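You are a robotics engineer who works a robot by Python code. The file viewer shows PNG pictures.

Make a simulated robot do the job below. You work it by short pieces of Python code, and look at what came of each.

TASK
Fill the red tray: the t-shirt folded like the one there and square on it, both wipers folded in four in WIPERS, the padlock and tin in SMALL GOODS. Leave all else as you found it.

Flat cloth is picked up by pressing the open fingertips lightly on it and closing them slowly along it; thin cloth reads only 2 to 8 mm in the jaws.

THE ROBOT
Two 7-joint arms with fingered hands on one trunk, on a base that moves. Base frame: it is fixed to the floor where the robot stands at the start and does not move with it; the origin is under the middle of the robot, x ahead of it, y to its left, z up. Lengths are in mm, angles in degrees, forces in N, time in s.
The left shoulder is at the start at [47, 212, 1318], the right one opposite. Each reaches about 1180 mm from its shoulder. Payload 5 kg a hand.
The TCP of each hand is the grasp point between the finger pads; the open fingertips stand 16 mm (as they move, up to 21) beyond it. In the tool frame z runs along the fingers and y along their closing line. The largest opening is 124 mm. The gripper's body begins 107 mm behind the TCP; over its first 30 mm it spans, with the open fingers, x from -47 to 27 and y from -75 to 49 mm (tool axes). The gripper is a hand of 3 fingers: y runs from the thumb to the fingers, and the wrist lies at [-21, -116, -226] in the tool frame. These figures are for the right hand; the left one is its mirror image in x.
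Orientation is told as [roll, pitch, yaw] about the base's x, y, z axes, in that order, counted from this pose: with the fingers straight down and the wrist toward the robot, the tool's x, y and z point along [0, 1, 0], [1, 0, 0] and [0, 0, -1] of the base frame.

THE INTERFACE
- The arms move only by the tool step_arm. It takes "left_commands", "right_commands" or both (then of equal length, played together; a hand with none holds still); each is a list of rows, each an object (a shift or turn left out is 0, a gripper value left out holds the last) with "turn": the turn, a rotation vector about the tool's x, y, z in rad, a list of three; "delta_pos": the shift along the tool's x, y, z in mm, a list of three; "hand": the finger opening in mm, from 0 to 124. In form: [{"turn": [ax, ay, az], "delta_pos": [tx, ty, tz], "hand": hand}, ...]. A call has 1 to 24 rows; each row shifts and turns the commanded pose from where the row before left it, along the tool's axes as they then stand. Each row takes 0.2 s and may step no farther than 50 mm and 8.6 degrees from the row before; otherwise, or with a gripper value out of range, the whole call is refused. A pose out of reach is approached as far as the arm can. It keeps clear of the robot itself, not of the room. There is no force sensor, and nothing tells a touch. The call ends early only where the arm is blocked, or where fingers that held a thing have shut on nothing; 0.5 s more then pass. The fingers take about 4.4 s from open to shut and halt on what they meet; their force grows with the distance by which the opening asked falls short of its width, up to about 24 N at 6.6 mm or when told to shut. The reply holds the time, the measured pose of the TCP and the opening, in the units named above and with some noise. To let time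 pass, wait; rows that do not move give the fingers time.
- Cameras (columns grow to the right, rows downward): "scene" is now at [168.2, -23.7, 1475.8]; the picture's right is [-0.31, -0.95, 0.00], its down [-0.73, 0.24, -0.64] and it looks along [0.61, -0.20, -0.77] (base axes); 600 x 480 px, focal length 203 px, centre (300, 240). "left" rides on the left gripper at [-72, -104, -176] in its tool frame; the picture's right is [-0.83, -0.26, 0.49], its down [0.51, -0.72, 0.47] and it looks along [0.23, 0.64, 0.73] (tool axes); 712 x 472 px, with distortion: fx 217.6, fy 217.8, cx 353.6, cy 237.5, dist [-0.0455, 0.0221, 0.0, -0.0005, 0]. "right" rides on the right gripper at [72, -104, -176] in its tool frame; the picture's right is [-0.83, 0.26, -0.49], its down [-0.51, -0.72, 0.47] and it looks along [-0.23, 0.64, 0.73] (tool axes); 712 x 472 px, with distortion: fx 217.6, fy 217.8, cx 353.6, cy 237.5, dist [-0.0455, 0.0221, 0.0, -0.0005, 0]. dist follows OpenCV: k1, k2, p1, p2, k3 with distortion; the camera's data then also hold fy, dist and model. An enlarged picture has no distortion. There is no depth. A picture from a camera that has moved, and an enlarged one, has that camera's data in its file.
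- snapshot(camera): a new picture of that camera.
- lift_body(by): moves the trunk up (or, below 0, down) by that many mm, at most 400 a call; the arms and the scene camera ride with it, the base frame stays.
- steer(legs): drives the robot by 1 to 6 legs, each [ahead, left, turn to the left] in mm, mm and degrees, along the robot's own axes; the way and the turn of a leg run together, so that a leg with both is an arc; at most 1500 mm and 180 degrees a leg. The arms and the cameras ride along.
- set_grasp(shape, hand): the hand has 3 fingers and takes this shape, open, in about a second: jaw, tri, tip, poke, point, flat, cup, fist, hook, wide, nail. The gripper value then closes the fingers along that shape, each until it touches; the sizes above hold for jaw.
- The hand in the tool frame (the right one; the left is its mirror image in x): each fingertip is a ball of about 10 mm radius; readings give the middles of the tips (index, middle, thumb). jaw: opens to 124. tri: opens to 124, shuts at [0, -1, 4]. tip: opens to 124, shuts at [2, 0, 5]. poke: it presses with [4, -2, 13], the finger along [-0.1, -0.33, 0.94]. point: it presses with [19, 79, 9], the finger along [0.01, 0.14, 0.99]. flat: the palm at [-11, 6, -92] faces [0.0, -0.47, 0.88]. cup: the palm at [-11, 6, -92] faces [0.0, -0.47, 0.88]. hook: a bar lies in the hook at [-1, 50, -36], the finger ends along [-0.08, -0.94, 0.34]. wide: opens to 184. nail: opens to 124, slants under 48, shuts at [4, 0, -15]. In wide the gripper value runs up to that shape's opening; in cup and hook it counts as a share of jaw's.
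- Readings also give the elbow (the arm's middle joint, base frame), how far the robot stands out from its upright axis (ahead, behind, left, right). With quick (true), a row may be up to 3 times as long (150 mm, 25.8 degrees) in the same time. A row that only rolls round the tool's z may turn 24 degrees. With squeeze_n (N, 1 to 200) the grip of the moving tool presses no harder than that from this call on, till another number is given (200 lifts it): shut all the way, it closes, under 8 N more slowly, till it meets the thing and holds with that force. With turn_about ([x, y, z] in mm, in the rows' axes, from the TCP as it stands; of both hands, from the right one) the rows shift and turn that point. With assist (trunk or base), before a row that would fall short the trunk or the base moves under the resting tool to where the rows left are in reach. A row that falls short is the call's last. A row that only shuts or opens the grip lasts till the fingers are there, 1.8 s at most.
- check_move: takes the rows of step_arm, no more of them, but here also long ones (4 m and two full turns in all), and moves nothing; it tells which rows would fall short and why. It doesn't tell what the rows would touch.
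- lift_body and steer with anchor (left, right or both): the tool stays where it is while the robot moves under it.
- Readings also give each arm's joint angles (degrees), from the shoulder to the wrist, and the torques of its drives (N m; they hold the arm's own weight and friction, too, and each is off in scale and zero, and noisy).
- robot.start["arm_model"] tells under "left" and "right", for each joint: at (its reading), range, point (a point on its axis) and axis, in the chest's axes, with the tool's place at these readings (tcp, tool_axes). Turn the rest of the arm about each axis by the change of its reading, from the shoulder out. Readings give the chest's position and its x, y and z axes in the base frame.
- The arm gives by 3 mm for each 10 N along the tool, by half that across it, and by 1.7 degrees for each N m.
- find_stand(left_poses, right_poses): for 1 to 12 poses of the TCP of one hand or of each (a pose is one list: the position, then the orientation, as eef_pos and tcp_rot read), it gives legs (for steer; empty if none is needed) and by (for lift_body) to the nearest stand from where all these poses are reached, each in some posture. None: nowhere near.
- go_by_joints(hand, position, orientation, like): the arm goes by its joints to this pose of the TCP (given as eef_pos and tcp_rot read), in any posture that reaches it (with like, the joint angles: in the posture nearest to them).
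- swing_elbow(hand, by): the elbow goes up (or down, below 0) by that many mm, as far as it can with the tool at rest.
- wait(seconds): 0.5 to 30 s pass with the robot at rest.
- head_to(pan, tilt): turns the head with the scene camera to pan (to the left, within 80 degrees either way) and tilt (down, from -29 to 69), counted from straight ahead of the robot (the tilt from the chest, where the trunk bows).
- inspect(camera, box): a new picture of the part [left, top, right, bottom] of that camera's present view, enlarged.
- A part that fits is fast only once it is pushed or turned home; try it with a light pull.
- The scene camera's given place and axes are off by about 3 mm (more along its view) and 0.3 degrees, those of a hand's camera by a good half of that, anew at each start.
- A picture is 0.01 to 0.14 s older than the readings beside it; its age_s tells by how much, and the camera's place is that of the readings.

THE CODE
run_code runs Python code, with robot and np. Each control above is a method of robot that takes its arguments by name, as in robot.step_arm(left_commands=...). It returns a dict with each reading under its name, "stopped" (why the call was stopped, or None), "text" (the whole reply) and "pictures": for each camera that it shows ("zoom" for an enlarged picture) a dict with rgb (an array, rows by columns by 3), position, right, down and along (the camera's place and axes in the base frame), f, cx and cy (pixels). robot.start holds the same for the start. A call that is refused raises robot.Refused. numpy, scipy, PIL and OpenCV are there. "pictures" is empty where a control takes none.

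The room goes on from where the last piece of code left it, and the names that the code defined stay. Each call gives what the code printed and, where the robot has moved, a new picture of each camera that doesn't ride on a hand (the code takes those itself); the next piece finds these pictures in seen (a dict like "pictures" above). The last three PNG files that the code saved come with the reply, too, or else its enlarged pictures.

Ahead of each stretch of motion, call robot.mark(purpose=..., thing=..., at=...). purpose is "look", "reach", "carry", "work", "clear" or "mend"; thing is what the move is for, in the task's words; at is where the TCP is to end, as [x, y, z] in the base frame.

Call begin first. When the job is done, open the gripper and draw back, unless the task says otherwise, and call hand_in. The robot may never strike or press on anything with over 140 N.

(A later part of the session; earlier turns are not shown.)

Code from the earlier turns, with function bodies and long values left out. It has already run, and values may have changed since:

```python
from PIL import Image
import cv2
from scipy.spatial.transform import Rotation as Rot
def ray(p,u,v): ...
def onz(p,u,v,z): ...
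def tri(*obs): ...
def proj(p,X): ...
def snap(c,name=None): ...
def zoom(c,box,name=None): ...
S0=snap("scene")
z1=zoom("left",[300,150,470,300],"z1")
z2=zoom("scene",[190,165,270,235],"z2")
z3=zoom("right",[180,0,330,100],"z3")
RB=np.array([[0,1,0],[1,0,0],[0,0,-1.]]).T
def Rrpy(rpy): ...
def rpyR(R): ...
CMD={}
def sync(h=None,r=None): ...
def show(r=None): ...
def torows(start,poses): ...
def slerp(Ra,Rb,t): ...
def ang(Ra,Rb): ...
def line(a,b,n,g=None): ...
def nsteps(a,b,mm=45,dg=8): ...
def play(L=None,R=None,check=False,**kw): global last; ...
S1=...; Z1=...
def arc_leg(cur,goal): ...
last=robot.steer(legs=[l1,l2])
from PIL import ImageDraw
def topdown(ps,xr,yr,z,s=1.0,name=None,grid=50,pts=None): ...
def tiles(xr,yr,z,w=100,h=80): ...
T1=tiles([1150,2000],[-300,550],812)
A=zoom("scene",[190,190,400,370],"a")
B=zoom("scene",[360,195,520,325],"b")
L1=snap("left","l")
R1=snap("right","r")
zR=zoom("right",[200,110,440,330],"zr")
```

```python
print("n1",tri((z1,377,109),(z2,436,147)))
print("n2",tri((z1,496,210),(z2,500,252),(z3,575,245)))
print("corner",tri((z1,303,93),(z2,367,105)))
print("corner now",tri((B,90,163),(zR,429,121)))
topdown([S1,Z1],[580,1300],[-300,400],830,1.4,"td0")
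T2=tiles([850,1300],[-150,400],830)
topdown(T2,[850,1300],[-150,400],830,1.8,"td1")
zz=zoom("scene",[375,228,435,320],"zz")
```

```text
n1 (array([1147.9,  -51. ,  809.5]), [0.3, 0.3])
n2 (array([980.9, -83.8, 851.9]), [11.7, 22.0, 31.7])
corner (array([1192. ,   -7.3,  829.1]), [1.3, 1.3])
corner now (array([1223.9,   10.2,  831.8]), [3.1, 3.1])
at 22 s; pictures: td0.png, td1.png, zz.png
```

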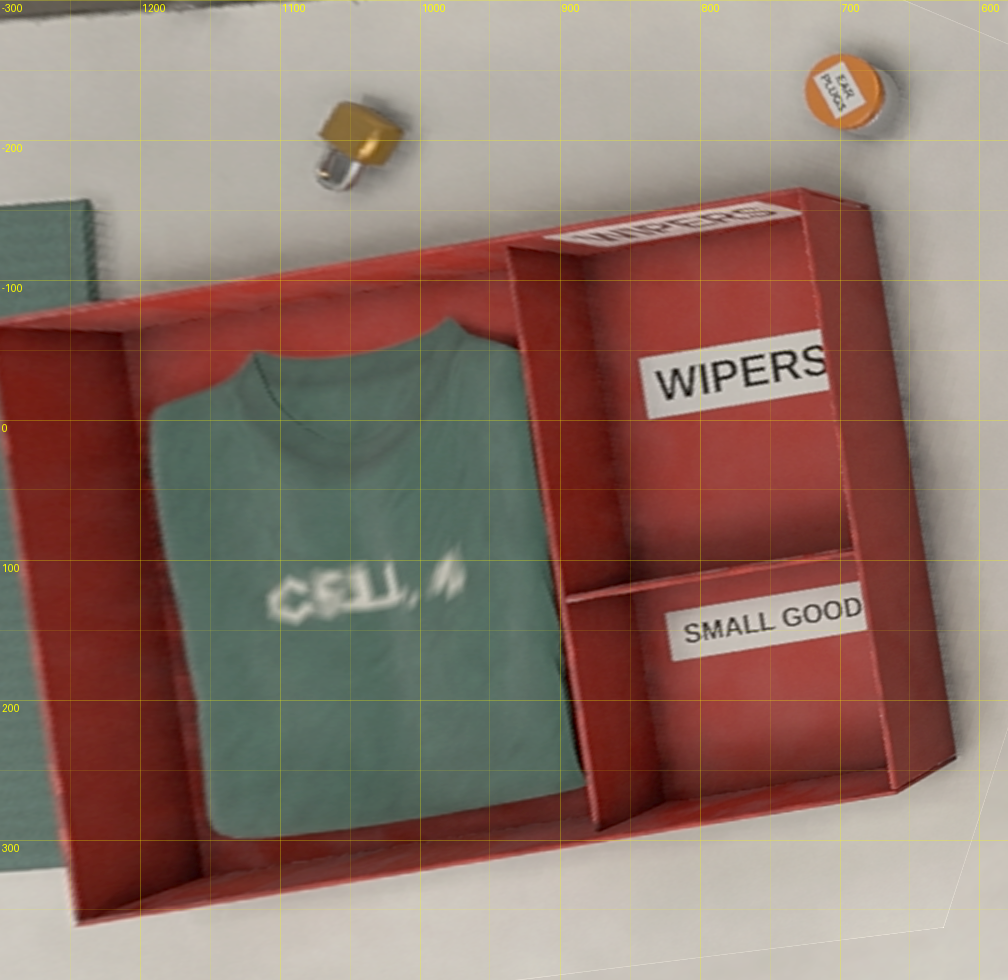

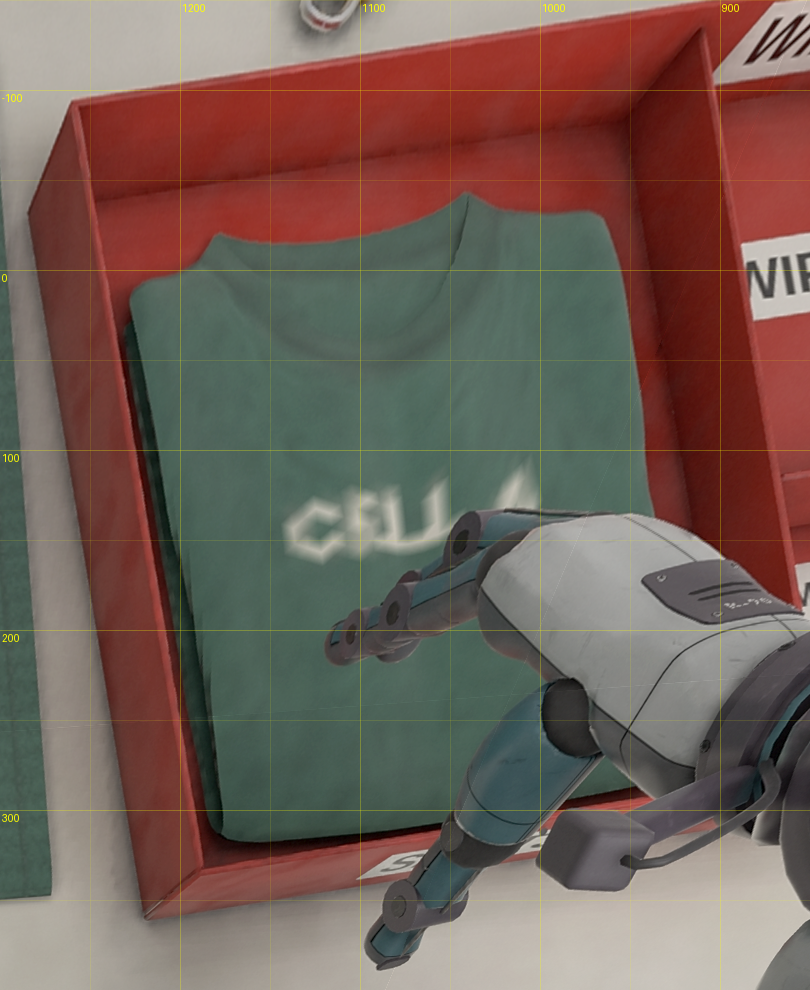

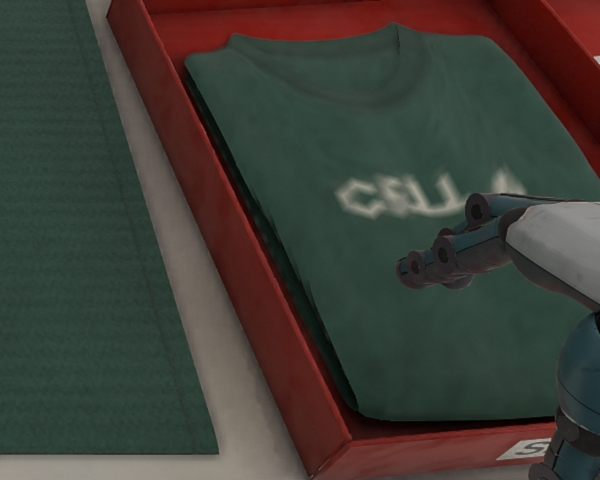

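```python
def plane(p,a,b):
    o,d1=ray(p,*a);_,d2=ray(p,*b);n=np.cross(d1,d2);n/=np.linalg.norm(n);return n,n@o
zp=zoom("scene",[225,135,300,215],"zp");zq=zoom("left",[320,0,440,130],"zq")
n1,c1=plane(S0,(292.5,125),(292.5,165))
n2,c2=plane(L1,(387,111),(342,10))
Sn=snap("scene")
n3,c3=plane(Sn,(260,195),(254,150))
for z in (820,950,1100):
    print(z,np.linalg.solve(np.array([n2[:2],n3[:2]]),[c2-n2[2]*z,c3-n3[2]*z]))
print("sign corner",tri((Sn,239,143),(L1,318,14)))
AM=robot.start['arm_model']
def fk(h,q):
    m=AM[h];R=np.eye(3);t=np.zeros(3);pts=[];axs=[]
    for i in range(7):
        p=np.array(m['point'][i]);a=np.array(m['axis'][i]);a=a/np.linalg.norm(a)
        pts.append(R@p+t);axs.append(R@a)
        Ri=Rot.from_rotvec(a*np.radians(q[i]-m['at'][i])).as_matrix()
        t=t+R@(p-Ri@p);R=R@Ri
    return R@np.array(m['tcp'])+t,R@np.array(m['tool_axes']).T,np.array(pts),np.array(axs)
def chest(r=None):
    r=r or last;return np.array(r['chest position']),np.array(r['chest axes']).T
c,C=chest()
for h in('left','right'):
    p,R,pts,_=fk(h,last[h+'_joint angles']);print(h,c+C@p,rpyR(C@R),(c+pts@C.T))
```

```text
820 [1817.1 -246.2]
950 [1816.8 -261.9]
1100 [1816.6 -280.1]
sign corner (array([1871.8, -259.2, 1103.2]), [2.0, 2.0])
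left [1981.4  358.5 1000.8] [  0.2  -0.1 -86.1] [[1659.6  760.9 1319. ]
 [1743.2  766.9 1319.1]
 [1845.1  800.3 1223.7]
 [2095.7  844.9 1003.2]
 [2081.3  713.6 1064.8]
 [1994.1  475.8 1226.2]
 [1996.5  442.7 1182.3]]
right [1155.3  328.4  931.9] [  0.1  -0.5 -85.6] [[1404.4  742.7 1318.9]
 [1320.9  736.8 1318.9]
 [1245.   771.  1201.9]
 [1056.9  816.9  926.4]
 [1064.4  683.9  985.6]
 [1124.5  444.2 1156.2]
 [1127.2  410.8 1112.7]]
at 22 s; pictures: zp.png, zq.png
```

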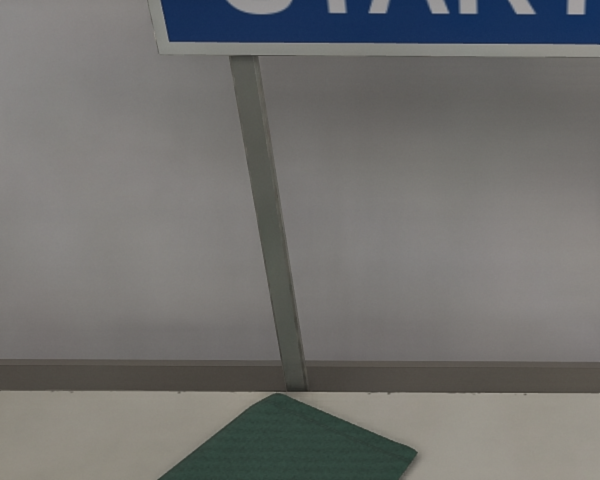

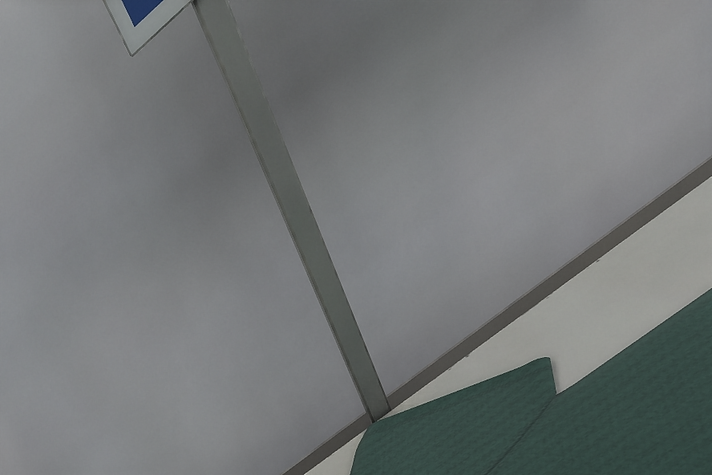

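```python
cam=np.array(Sn['position'])
def rez(x,y,z0,z1,c=None):
    c=cam if c is None else c
    P=np.array([x,y,z0],float);return c+(P-c)*(z1-c[2])/(z0-c[2])
F={k:rez(*v,813,808) for k,v in dict(hemF=(1300,-145),hemN=(1264,340),pitF=(1705,-119),pitN=(1671,369),neckF=(1978,68),neckN=(1968,217.5),tipF=(1827,-241),lowF=(1691,-169),tipN=(1776,505),lowN=(1649,413),shF=(1927,-67.5),shN=(1900,347.5)).items()}
O=(F['hemF']+F['hemN'])/2;e=(F['neckF']+F['neckN'])/2-O;TH=np.degrees(np.arctan2(e[1],e[0]));es=e/np.linalg.norm(e);et=np.array([-es[1],es[0],0])
def W(s,t,z): P=O+es*s+et*t;P[2]=z;return P
def ST(P): d=np.array(P,float)[:2]-O[:2];return np.array([d@es[:2],d@et[:2]])
print(O,TH,{k:ST(v) for k,v in F.items()})
def Rh(yaw,tilt=0,side=0):
    # tilt>0: fingers point ahead (away from the wrist); side: roll about the hand's ahead axis
    return Rot.from_euler('z',yaw,degrees=True).as_matrix()@Rot.from_euler('y',-tilt,degrees=True).as_matrix()@Rot.from_euler('x',side,degrees=True).as_matrix()@RB
from scipy.interpolate import PchipInterpolator
def path(start,wps,n=None,g=None,mm=42,dg=7.5,ease=True):
    P=[start[0]]+[np.array(w[0],float) for w in wps];Rs=[start[1]]+[w[1] for w in wps]
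    seg=[max(np.linalg.norm(P[i+1]-P[i])/mm,ang(Rs[i],Rs[i+1])/dg,1e-3) for i in range(len(wps))]
    k=np.r_[0,np.cumsum(seg)];f=PchipInterpolator(k,np.array(P))
    def at(u):
        i=min(np.searchsorted(k,u,side='right')-1,len(seg)-1);return f(u),slerp(Rs[i],Rs[i+1],(u-k[i])/seg[i])
    uu=np.linspace(0,k[-1],300);Q=[at(u) for u in uu]
    c=np.r_[0,np.cumsum([max(np.linalg.norm(Q[i+1][0]-Q[i][0])/mm,ang(Q[i][1],Q[i+1][1])/dg,1e-6) for i in range(299)])]
    need=int(np.ceil(c[-1]))+(1 if ease else 0)
    if n is None: n=need
    assert n>=need,(n,need)
    w=np.ones(n)
    if ease and n>2: w[0]=w[-1]=0.5
    return [at(np.interp(x,c,uu))+(g,) for x in np.cumsum(w)/w.sum()*c[-1]]
def both(wl,wr,gl=None,gr=None,**kw):
    n=max(len(path(CMD['left'],wl,**kw)),len(path(CMD['right'],wr,**kw)))
    return path(CMD['left'],wl,n=n,g=gl,**kw),path(CMD['right'],wr,n=n,g=gr,**kw)
Y0=TH-90
# TCP = 30 mm inside the outer finger contact
gR=W(32,-245+4+30,858); gL=W(478,-349+4+30,858)
PL,PR=both([(W(560,-60,950),Rh(Y0-5)),(gL+[0,25,25],Rh(Y0-10)),(gL,Rh(Y0-10))],[(W(-10,0,930),Rh(Y0)),(gR+[0,30,30],Rh(Y0)),(gR,Rh(Y0))],40,40)
print(len(PL),gL,gR)
play(PL+line(PL[-1],(gL-[0,0,38],PL[-1][1]),1),PR+line(PR[-1],(gR-[0,0,38],PR[-1][1]),1),check=True)
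print(np.array([p[0] for p in PR]))
```

```text
[1280.1   93.5  808. ] 3.746653497139124 {'hemF': array([   2.1, -245. ]), 'hemN': array([ -2.1, 245. ]), 'pitF': array([ 411. , -245.5]), 'pitN': array([409. , 247.3]), 'neckF': array([697.8, -75.5]), 'neckN': array([697.6,  75.5]), 'tipF': array([ 525.6, -376.2]), 'lowF': array([ 393.6, -294.9]), 'tipN': array([523.5, 377.2]), 'lowN': array([389.7, 293. ]), 'shF': array([ 637.6, -208.3]), 'shN': array([637.8, 210.7])}
16 [1777.6 -189.6  858. ] [1325.8 -114.9  858. ]
every row is in reach
left fingertips at the last pose, as now bent (base frame): [[1761.0, -260.0, 816.0], [1785.0, -263.0, 815.0], [1785.0, -119.0, 818.0]]
right fingertips at the last pose, as now bent (base frame): [[1340.0, -185.0, 815.0], [1315.0, -188.0, 814.0], [1322.0, -43.0, 818.0]]
[[1163.8  314.3  931.7]
 [1180.2  285.4  931.6]
 [1196.   256.1  931.5]
 [1211.2  226.6  931.4]
 [1225.8  196.7  931.2]
 [1239.7  166.5  930.9]
 [1252.9  136.   930.6]
 [1265.3  105.2  930.2]
 [1277.3   74.3  929.2]
 [1289.7   43.6  925.9]
 [1301.6   13.1  920.5]
 [1312.4  -17.4  913. ]
 [1321.   -48.   903.3]
 [1325.6  -78.5  891. ]
 [1325.8 -104.4  870.8]
 [1325.8 -114.9  858. ]]
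at 22 s; pictures: scene
```

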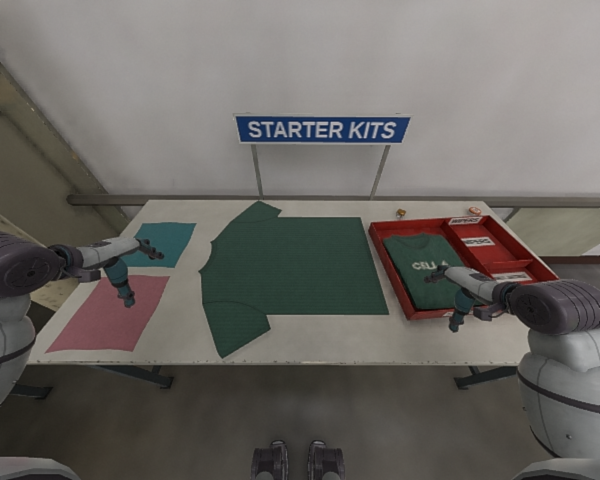

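```python
robot.mark(purpose="reach",thing="t-shirt",at=[float(x) for x in gL])
play(PL,PR);show();print(last['left_fingertips'],last['right_fingertips'],last['left_joint torques'],last['right_joint torques'])
L2=snap("left");R2=snap("right")
zL2=zoom("left",[280,160,520,400],"zl");zR2=zoom("right",[190,160,430,400],"zr")
zS2=zoom("scene",[230,170,400,260],"zs")
```

```text
t 26.8 stopped: None base [1527.3, 794.3, -85.8] chest [1531.4, 769.5, 1325.0]
  left [1777.6, -191.4, 856.8] [-0.1, 0.0, -96.3] w 40.0 elb [1846.9, 363.1, 1079.1] q [74.6, 11.0, -28.3, 44.4, 28.8, -57.5, 0.8]
  right [1325.9, -115.6, 857.5] [-0.1, -0.1, -86.3] w 40.0 elb [1210.9, 419.9, 975.1] q [56.3, 17.2, -14.6, 75.0, 17.3, -71.9, 9.9]
[[-8.1, 28.4, 5.3], [14.9, 30.0, 4.9], [-0.1, -31.5, 3.4]] [[7.9, 29.1, 5.1], [-14.0, 29.0, 5.6], [0.0, -30.4, 2.5]] [54.9, -2.86, 8.48, 20.66, 0.4, 0.7, 0.59] [50.57, 10.15, 8.22, 21.73, -0.02, 1.58, 0.08]
at 27 s; pictures: scene, zl.png, zr.png, zs.png
```

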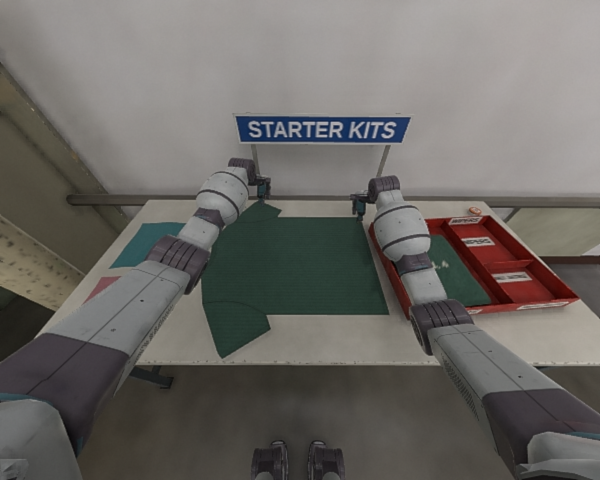

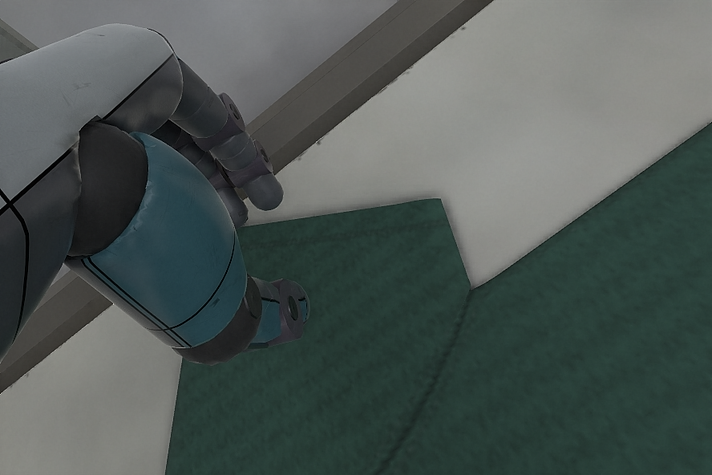

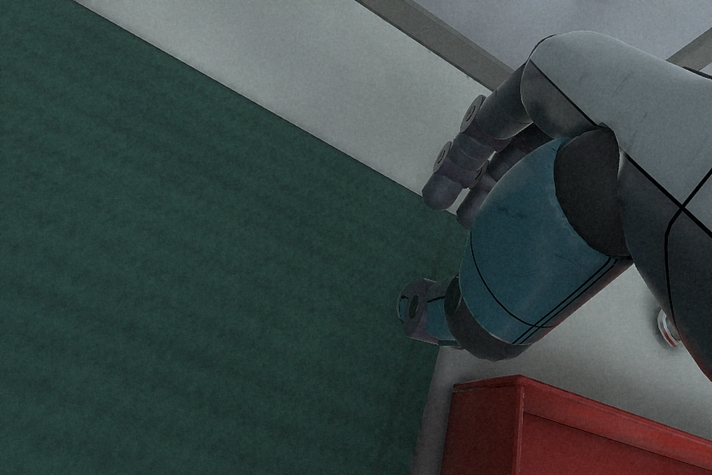

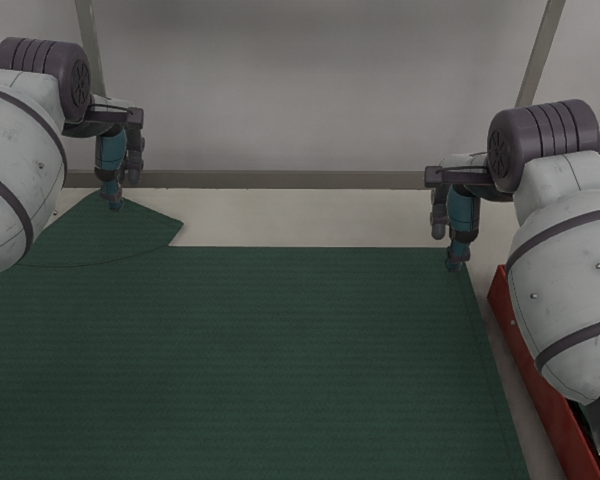

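```python
def tips(h,r=None):
    r=r or last;return np.array(r[h+'_eef_pos'])+np.array(r[h+'_fingertips'])@Rrpy(r[h+'_tcp_rot']).T
print("low",tri((zL2,441,198),(zS2,184,221)),"pit",tri((zL2,472,289),(zS2,169,246)))
print("pit L-L",tri((zL2,472,289),(L1,435,109)))
print(tips('left'),tips('right'))
print("proj tips in scene",proj(zS2,tips('left')),proj(zS2,tips('right')))
print("proj tips in own",proj(zL2,tips('left')),proj(zR2,tips('right')))
def land(h,z=808): T=tips(h);T[:,2]=z;return T
topdown([L2],[1620,1900],[-280,-50],808,3,"tl",pts=land('left'))
topdown([R2],[1220,1500],[-230,0],808,3,"tr",pts=land('right'))
topdown([R2,],[1600,1900],[-280,-50],808,3,"tr2")
```

```text
low (array([1691.5, -179.5,  808.6]), [1.3, 1.3]) pit (array([1707.9, -136.6,  796.9]), [1.5, 1.5])
pit L-L (array([1708.6, -137.5,  798.4]), [2.3, 2.3])
[[1766.4 -218.7  851.5]
 [1789.1 -222.9  851.9]
 [1781.  -160.1  853.4]] [[1335.7 -144.1  852.4]
 [1313.8 -145.5  852. ]
 [1323.9  -85.3  854.9]]
proj tips in scene [[135.2 177.8]
 [120.2 175.2]
 [117.3 201.5]] [[440.5 224.3]
 [456.7 224.7]
 [455.  252.6]]
proj tips in own [[264.1 194. ]
 [229.4 211.1]
 [281.6 302. ]] [[439.6 193.2]
 [471.2 212.4]
 [422.4 299.8]]
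at 27 s; pictures: tl.png, tr.png, tr2.png
```

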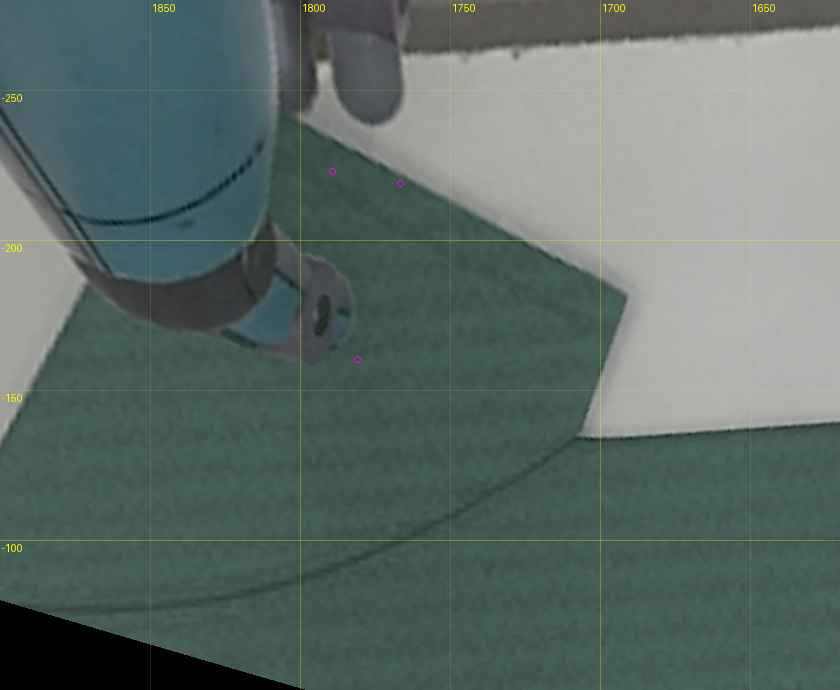

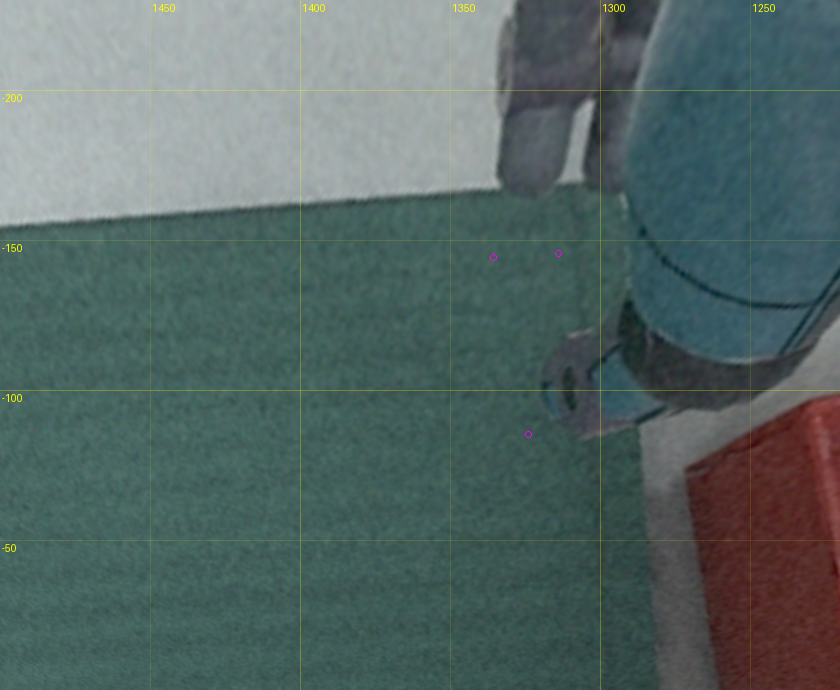

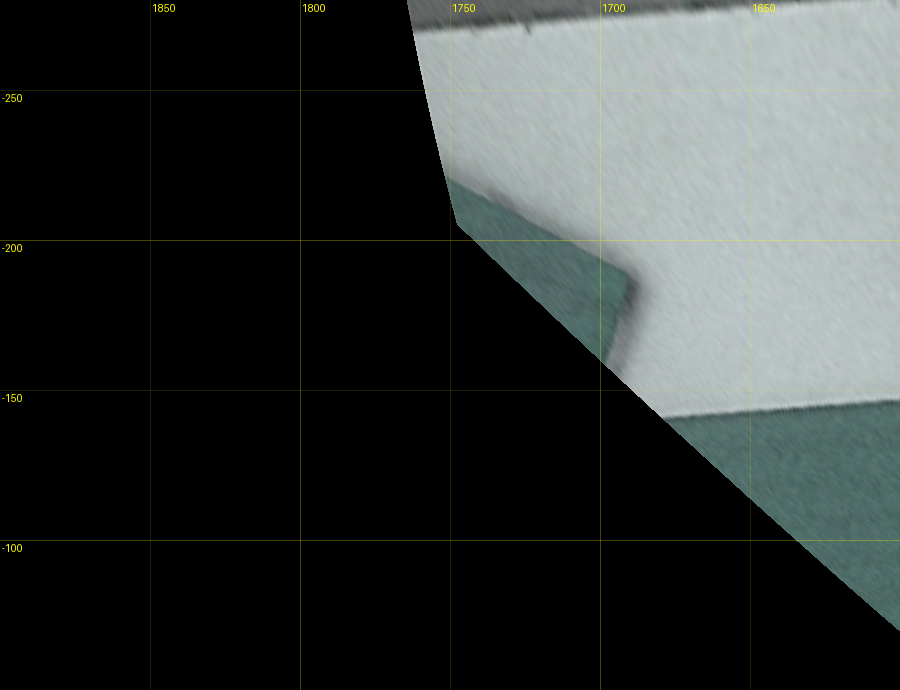

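```python
def rep(tag=""):
    for h in('left','right'):
        print(tag,h,"cmd",CMD[h][0],"err",np.array(last[h+'_eef_pos'])-CMD[h][0],"rot",np.array(last[h+'_tcp_rot'])-rpyR(CMD[h][1]),"w",last[h+'_grip_width'],"tipz",np.array(last[h+'_fingertips'])[:,2],"tq",last[h+'_joint torques'])
pl=np.array([1776.5,-191.5,823]);pr=np.array([1325.,-134,823])
PL,PR=both([(pl,Rh(Y0-12,1))],[(pr,Rh(Y0,1))],mm=16)
play(PL,PR);rep("823")
for z in (819,815,811):
    e=[last[h+'_eef_pos'][2]-CMD[h][0][2] for h in('left','right')]
    if min(e)>1.0: break
    a=[[(np.r_[CMD[h][0][:2],z if e[i]<=1.0 else CMD[h][0][2]],CMD[h][1])] for i,h in enumerate(('left','right'))]
    play(*a);rep(str(z))
zL3=zoom("left",[300,200,480,360],"zl");zR3=zoom("right",[230,200,410,360],"zr")
```

```text
823 left cmd [1776.5 -191.5  823. ] err [-0.1 -0.9  0.1] rot [ 0.1  0.  -0.1] w 40.0 tipz [5.3 4.9 3.4] tq [55.38, -2.89, 7.81, 20.73, 0.43, 0.67, 0.56]
823 right cmd [1325. -134.  823.] err [-0.1 -0.3 -1. ] rot [-0.1  0.  -0. ] w 40.0 tipz [5.1 5.6 2.5] tq [52.11, 8.16, 6.92, 22.89, 0.02, 1.49, 0.13]
819 left cmd [1776.5 -191.5  819. ] err [-0.1 -0.5 -0.4] rot [ 0.1  0.  -0.1] w 40.0 tipz [5.3 4.9 3.4] tq [55.41, -2.85, 7.66, 20.7, 0.52, 0.82, 0.64]
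819 right cmd [1325. -134.  819.] err [ 1.  -0.3  2. ] rot [-0.1  0.  -0. ] w 40.0 tipz [5.1 5.6 2.5] tq [48.52, 8.6, 6.28, 19.12, 0.05, 0.91, 0.05]
815 left cmd [1776.5 -191.5  815. ] err [-0.2 -0.7  0.5] rot [ 0.1  0.  -0.1] w 39.6 tipz [5.3 4.9 3.4] tq [54.63, -2.52, 7.42, 20.53, 0.4, 0.72, 0.65]
815 right cmd [1325. -134.  819.] err [ 0.9 -0.4  2. ] rot [-0.1  0.  -0. ] w 40.7 tipz [5.1 5.  2.5] tq [47.62, 8.53, 6.76, 19.19, 0.04, 1.3, 0.1]
811 left cmd [1776.5 -191.5  811. ] err [ 0.2 -0.6  2.6] rot [ 0.1  0.  -0.1] w 40.0 tipz [5.3 4.9 3.4] tq [50.22, -2.86, 6.75, 17.09, 0.34, 0.44, 0.47]
811 right cmd [1325. -134.  819.] err [0.9 0.  2.5] rot [-0.1  0.  -0. ] w 37.0 tipz [6.3 5.2 4.3] tq [47.43, 9.37, 5.59, 18.71, -0.01, 1.01, 0.05]
at 31 s; pictures: scene, zl.png, zr.png
```

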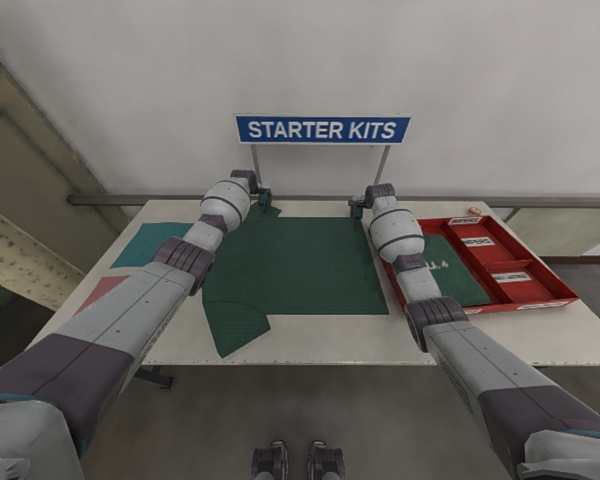

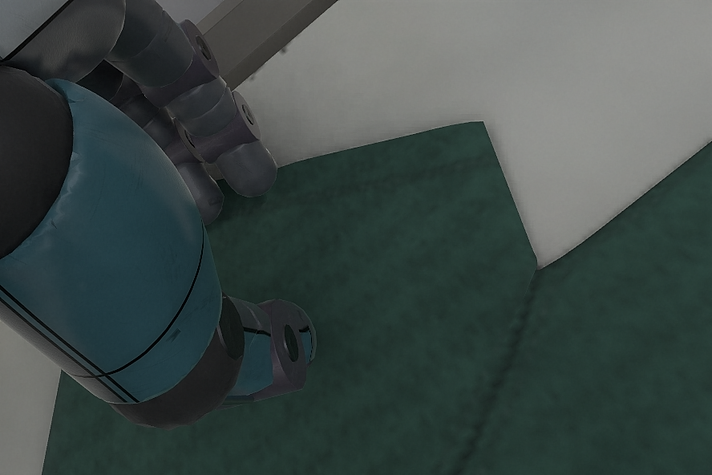

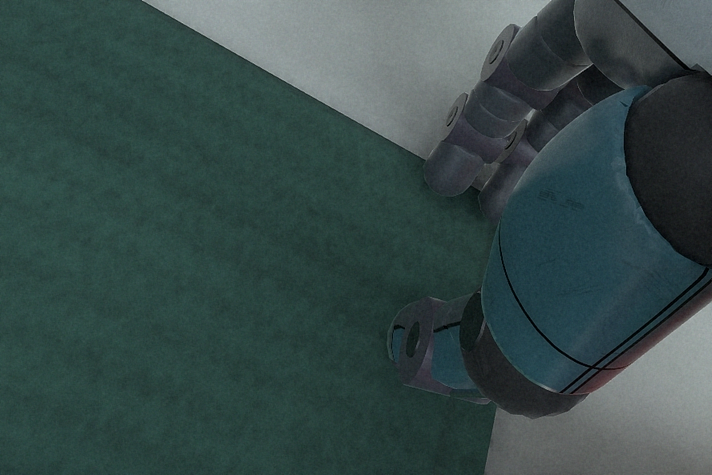

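```python
def pinch_rows(h,w0,keep=-1,dz=0,step=5):
    # keep=-1: thumb stays put, +1: the fingers stay put, 0: symmetric
    p,R=CMD[h];y=R[:,1].copy();y[2]=0;y/=np.linalg.norm(y)
    ws=list(np.arange(w0-step,-0.1,-step));out=[]
    if ws[-1]>0: ws.append(0)
    for w in ws:
        out.append((p+y*keep*(w0-w)/2+np.array([0,0,dz*(w0-w)/w0]),R,float(w) if w>=12 else 0.))
    return out+[(out[-1][0],R,0.)]*2
robot.mark(purpose="reach",thing="t-shirt",at=[float(x) for x in CMD['left'][0]+[3,20,0]])
play(pinch_rows('left',40),pinch_rows('right',40));rep("shut");print(last['left_fingertips'],last['right_fingertips'])
zL3=zoom("left",[300,200,480,360],"zl");zR3=zoom("right",[230,200,410,360],"zr")
zS2=zoom("scene",[230,170,400,260],"zs")
```

```text
shut left cmd [1779.4 -171.7  811. ] err [-0.5 -0.1  2. ] rot [ 0.  -0.1 -0. ] w 6.3 tipz [4.  1.4 0.6] tq [48.62, -2.18, 7.54, 18.03, 0.52, 0.03, 0.49]
shut right cmd [1323.7 -114.   819. ] err [ 1.4 -0.5  1.6] rot [ 0.  -0.2 -0. ] w 8.5 tipz [3.8 2.1 0.5] tq [45.37, 10.55, 6.65, 19.45, 0.04, 0.47, -0.09]
[[-9.7, 10.4, 4.0], [16.3, 7.8, 1.4], [-0.7, -6.1, 0.6]] [[7.7, 13.4, 3.8], [-15.8, 10.1, 2.1], [0.5, -6.3, 0.5]]
at 34 s; pictures: scene, zl.png, zr.png, zs.png
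```

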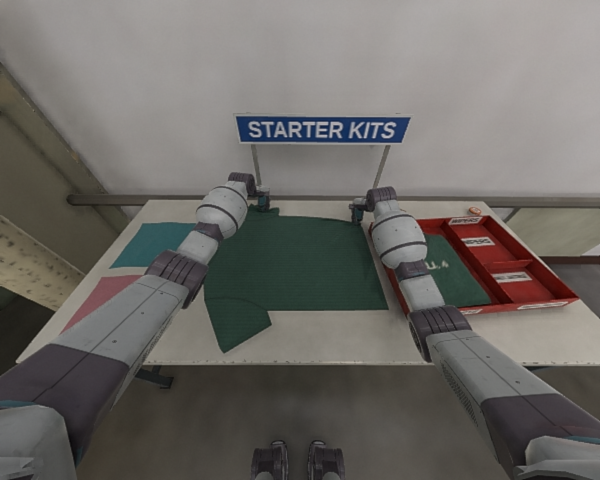

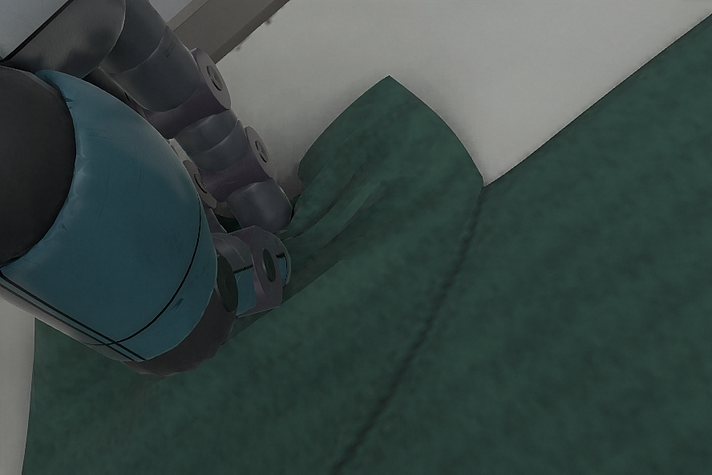

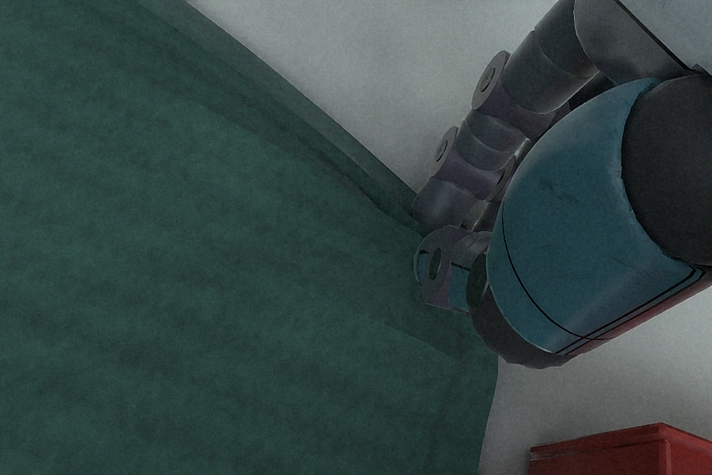

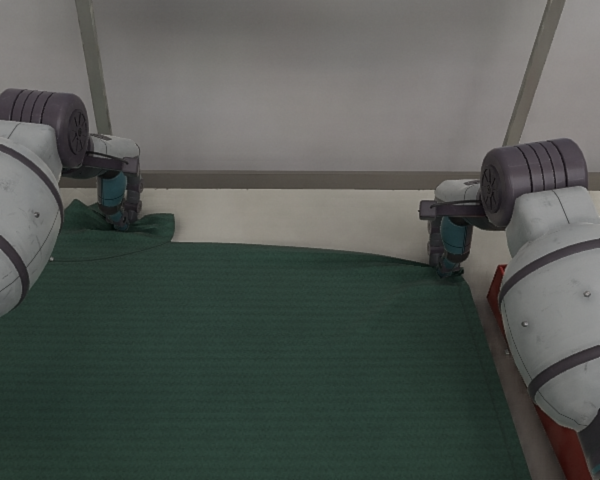

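```python
def tds(ps,sr,tr,z,sc=1.2,name=None,grid=50,pts=None,fr=None):
    # top-down map in a local frame (default: the shirt's); picture left = +s, down = +t
    o,a,b=fr or (O,es,et)
    ss=np.arange(sr[1],sr[0],-1/sc);ts=np.arange(tr[0],tr[1],1/sc)
    Sg,Tg=np.meshgrid(ss,ts);P=o+Sg.reshape(-1,1)*a+Tg.reshape(-1,1)*b;P[:,2]=z
    out=np.zeros(Sg.shape+(3,),np.uint8)
    for p in ps:
        uv=proj(p,P);front=((P-p['position'])@np.array(p['along'])>20).reshape(Sg.shape)
        mu=uv[:,0].reshape(Sg.shape).astype(np.float32);mv=uv[:,1].reshape(Sg.shape).astype(np.float32)
        h,w=p['rgb'].shape[:2];m=0 if p is ps[0] else 3;ok=(mu>=m)&(mu<=w-1-m)&(mv>=m)&(mv<=h-1-m)&front
        im=cv2.remap(np.ascontiguousarray(p['rgb']),mu,mv,cv2.INTER_CUBIC);out[ok]=im[ok]
    if name:
        I=Image.fromarray(np.clip(255*(out/255.)**0.8*1.35,0,255).astype(np.uint8));d=ImageDraw.Draw(I,'RGBA')
        for x in range(int(np.ceil(sr[0]/grid))*grid,int(sr[1]),grid):
            u=(sr[1]-x)*sc;d.line([(u,0),(u,I.size[1])],fill=(255,255,0,60 if x%100==0 else 25));d.text((u+2,2),str(x),fill=(0,0,255,255))
        for y in range(int(np.ceil(tr[0]/grid))*grid,int(tr[1]),grid):
            v=(y-tr[0])*sc;d.line([(0,v),(I.size[0],v)],fill=(255,255,0,60 if y%100==0 else 25));d.text((2,v+2),str(y),fill=(0,0,255,255))
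        for q in (pts if pts is not None else []):
            dq=np.array(q)[:2]-o[:2];u,v=(sr[1]-dq@a[:2])*sc,(dq@b[:2]-tr[0])*sc;d.ellipse([u-3,v-3,u+3,v+3],outline=(255,0,255,255))
        I.save(name+".png")
    return out
def smap(name="m",z=804,sr=(-80,760),tr=(-410,410),sc=1.2,pts=None,fr=None):
    o,a,b=fr or (O,es,et)
    C=np.array([o+s*a+t*b for s in sr for t in tr])
    T=tiles([C[:,0].min(),C[:,0].max()],[C[:,1].min(),C[:,1].max()],z)
    tds(T,sr,tr,z,sc,name,pts=pts,fr=fr);return T
T=smap(pts=[last['left_eef_pos'],last['right_eef_pos']])
print(ST(last['left_eef_pos']),ST(last['right_eef_pos']))
```

```text
[ 480.4 -297.4] [  31.4 -210.5]
at 34 s; pictures: m.png
```

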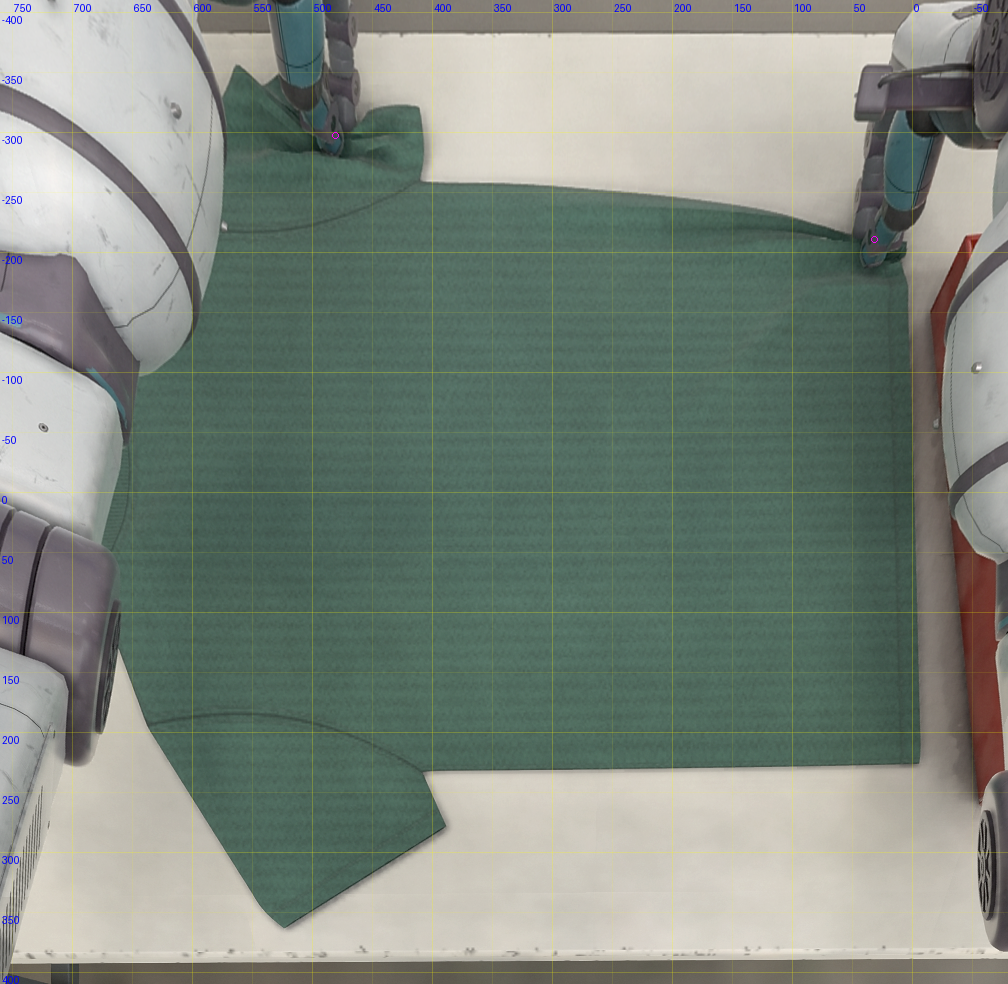

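```python
def ik(h,q0,p,R,r=None,it=60):
    c,C=chest(r);pt=C.T@(p-c);Rt=C.T@R;q=np.array(q0,float);rg=np.array(AM[h]['range'])
    for _ in range(it):
        pp,RR,pts,axs=fk(h,q);e=np.r_[pt-pp,300*Rot.from_matrix(Rt@RR.T).as_rotvec()]
        if np.linalg.norm(e)<0.2:break
        J=np.array([np.r_[np.cross(axs[i],pp-pts[i]),300*axs[i]] for i in range(7)]).T
        dq=J.T@np.linalg.solve(J@J.T+100*np.eye(6),e);dq*=min(1,0.2/np.abs(dq).max())
        q=np.clip(q+np.degrees(dq),rg[:,0]+1,rg[:,1]-1)
    return q,np.linalg.norm(e),c+fk(h,q)[2]@C.T
def sim(h,P,every=4,r=None,q=None):
    q=q if q is not None else (r or last)[h+'_joint angles']
    for i,w in enumerate(P):
        q,e,pts=ik(h,q,w[0],w[1],r)
        if i%every==0 or i==len(P)-1 or e>2: print(h,i,"tcp",w[0],"err %.0f"%e,"q",q.round(),"elb",pts[3].round(),"wr",pts[5].round())
    return q
def arc(h,end,Rend,H,n,f=1.0,i0=0):
    p0,R0_=CMD[h];out=[]
    for i in range(1,n+1):
        u=i/n;a=np.pi*u
        k=0.5*(0.5-0.5*np.cos(a))+0.5*u if f else 0.5-0.5*np.cos(a)
        k=0.75*(0.5-0.5*np.cos(a))+0.25*u
        p=p0+(np.array(end)-p0)*k+np.array([0,0,H*np.sin(a)])
        out.append((p,slerp(R0_,Rend,u),None))
    return out
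eL=W(480,-18,832);eR=W(33,-126,839)
PL=arc('left',eL,Rh(Y0+4,28),118,16);PR=arc('right',eR,Rh(Y0,25),36,16)
sim('left',PL);sim('right',PR)
r=robot.check_move(left_commands=torows(CMD['left'],PL),right_commands=torows(CMD['right'],PR));print(r['text'])
```

```text
left 0 tcp [1778.9 -165.3  834.5] err 0 q [ 68.  13. -28.  53.  28. -57.   2.] elb [1866.  397. 1038.] wr [1815.  -43. 1054.]
left 4 tcp [1774.7 -103.5  914.3] err 0 q [ 59.  20. -26.  80.  21. -65.  14.] elb [1912.  457.  993.] wr [1802.   46. 1118.]
left 8 tcp [1768.1   -7.6  939.1] err 0 q [ 47.  24. -23. 103.  12. -69.  24.] elb [1941.  540.  944.] wr [1784.  167. 1124.]
left 12 tcp [1762.3   76.3  895.2] err 0 q [ 32.  25. -22. 114.  -1. -64.  33.] elb [1943.  646.  899.] wr [1766.  272. 1058.]
left 15 tcp [1760.2  106.9  832. ] err 0 q [ 23.  22. -21. 113. -14. -53.  39.] elb [1917.  715.  874.] wr [1753.  316.  977.]
right 0 tcp [1323.6 -112.1  826.5] err 0 q [ 53.  17. -14.  75.  17. -67.  10.] elb [1209.  438.  960.] wr [1294.   12. 1047.]
right 4 tcp [1323.1  -93.5  853.8] err 0 q [ 49.  19. -13.  84.  15. -65.  12.] elb [1195.  468.  941.] wr [1292.   53. 1060.]
right 8 tcp [1322.2  -64.6  866.1] err 0 q [ 43.  20. -12.  93.  13. -62.  14.] elb [1182.  510.  919.] wr [1290.  102. 1055.]
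right 12 tcp [1321.5  -39.3  856.8] err 0 q [ 36.  20. -10.  98.  10. -55.  15.] elb [1176.  555.  899.] wr [1288.  146. 1027.]
right 15 tcp [1321.2  -30.   839. ] err 0 q [ 32.  19.  -9.  99.   7. -48.  16.] elb [1179.  584.  887.] wr [1287.  168.  994.]
every row is in reach
left fingertips at the last pose, as now bent (base frame): [[1754.0, 94.0, 833.0], [1776.0, 101.0, 833.0], [1758.0, 112.0, 827.0]]
right fingertips at the last pose, as now bent (base frame): [[1332.0, -43.0, 840.0], [1308.0, -41.0, 841.0], [1323.0, -25.0, 835.0]]
at 34 s; pictures: scene
```

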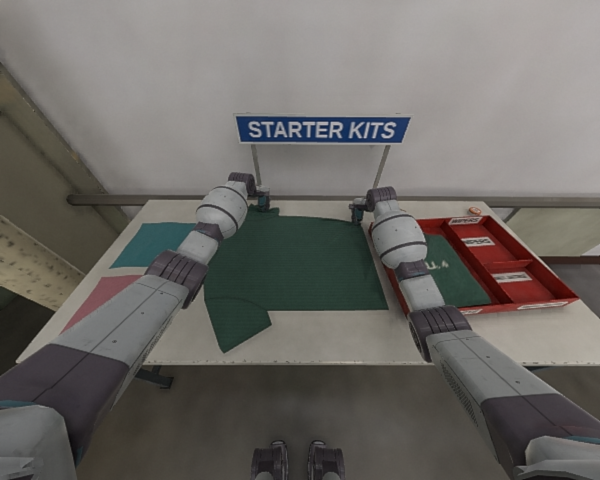

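```python
PR=arc('right',eR,Rh(Y0,21),36,16)
robot.mark(purpose="work",thing="t-shirt",at=[float(x) for x in eL])
play(PL[:11],PR[:11]);show()
L=snap("left","l");R=snap("right","r")
zS2=zoom("scene",[190,170,420,330],"zs")
```

```text
t 36.6 stopped: None base [1527.3, 794.2, -85.8] chest [1531.6, 769.0, 1325.4]
  left [1765.4, 37.4, 924.6] [0.9, -19.6, -87.7] w 0.0 elb [1949.9, 591.1, 922.9] q [40.0, 25.5, -22.8, 110.2, 6.8, -67.5, 29.2]
  right [1322.8, -51.5, 862.9] [0.2, -14.6, -86.3] w 3.0 elb [1179.0, 521.9, 914.0] q [40.9, 20.0, -11.1, 95.0, 12.8, -62.2, 14.2]
at 37 s; pictures: scene, l.png, r.png, zs.png
```

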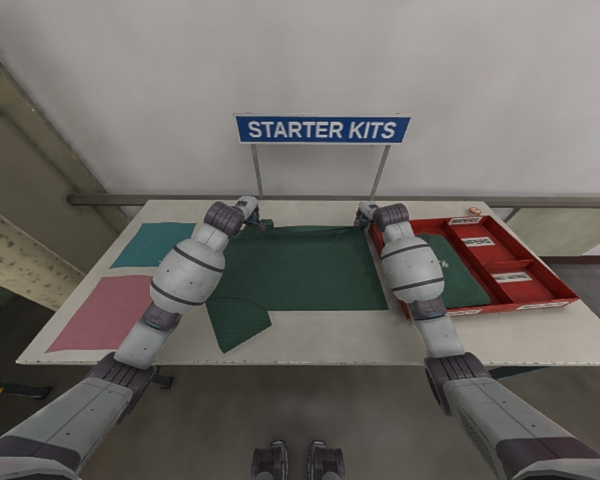

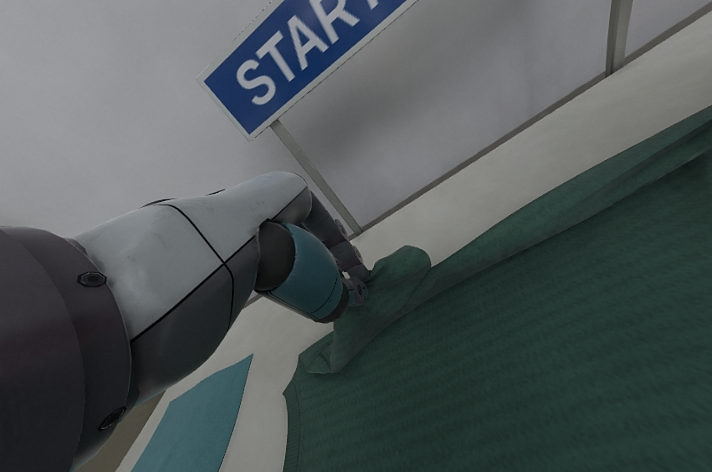

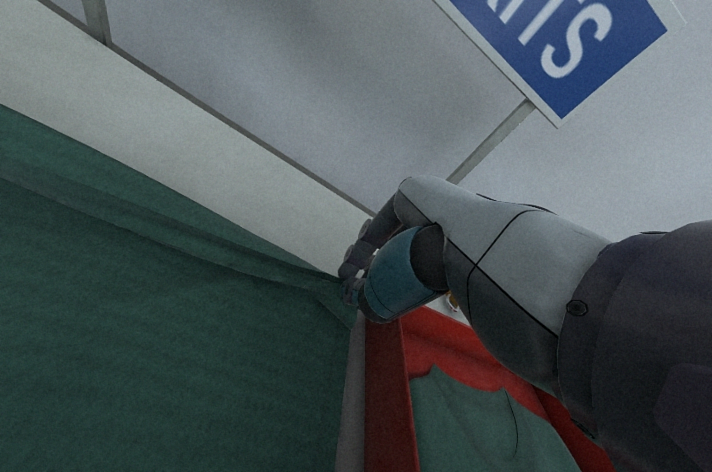

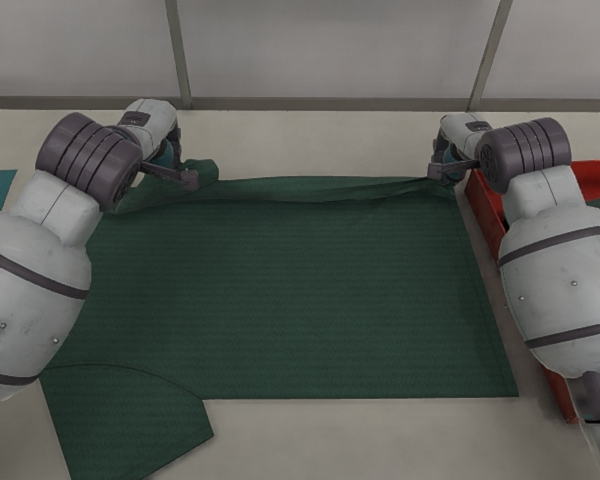

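```python
a=zoom("left",[270,200,560,400],"zl");b=zoom("right",[150,170,420,360],"zr");print(last['left_fingertips'],last['right_fingertips'])
T=smap(pts=[last['left_eef_pos'],last['right_eef_pos']])
```

```text
[[-6.9, 10.0, 5.7], [16.5, 6.8, 2.6], [0.4, -5.5, 2.1]] [[8.3, 11.0, 5.6], [-16.3, 8.3, 3.6], [-0.1, -4.6, 0.6]]
at 38 s; pictures: zl.png, zr.png, m.png
```

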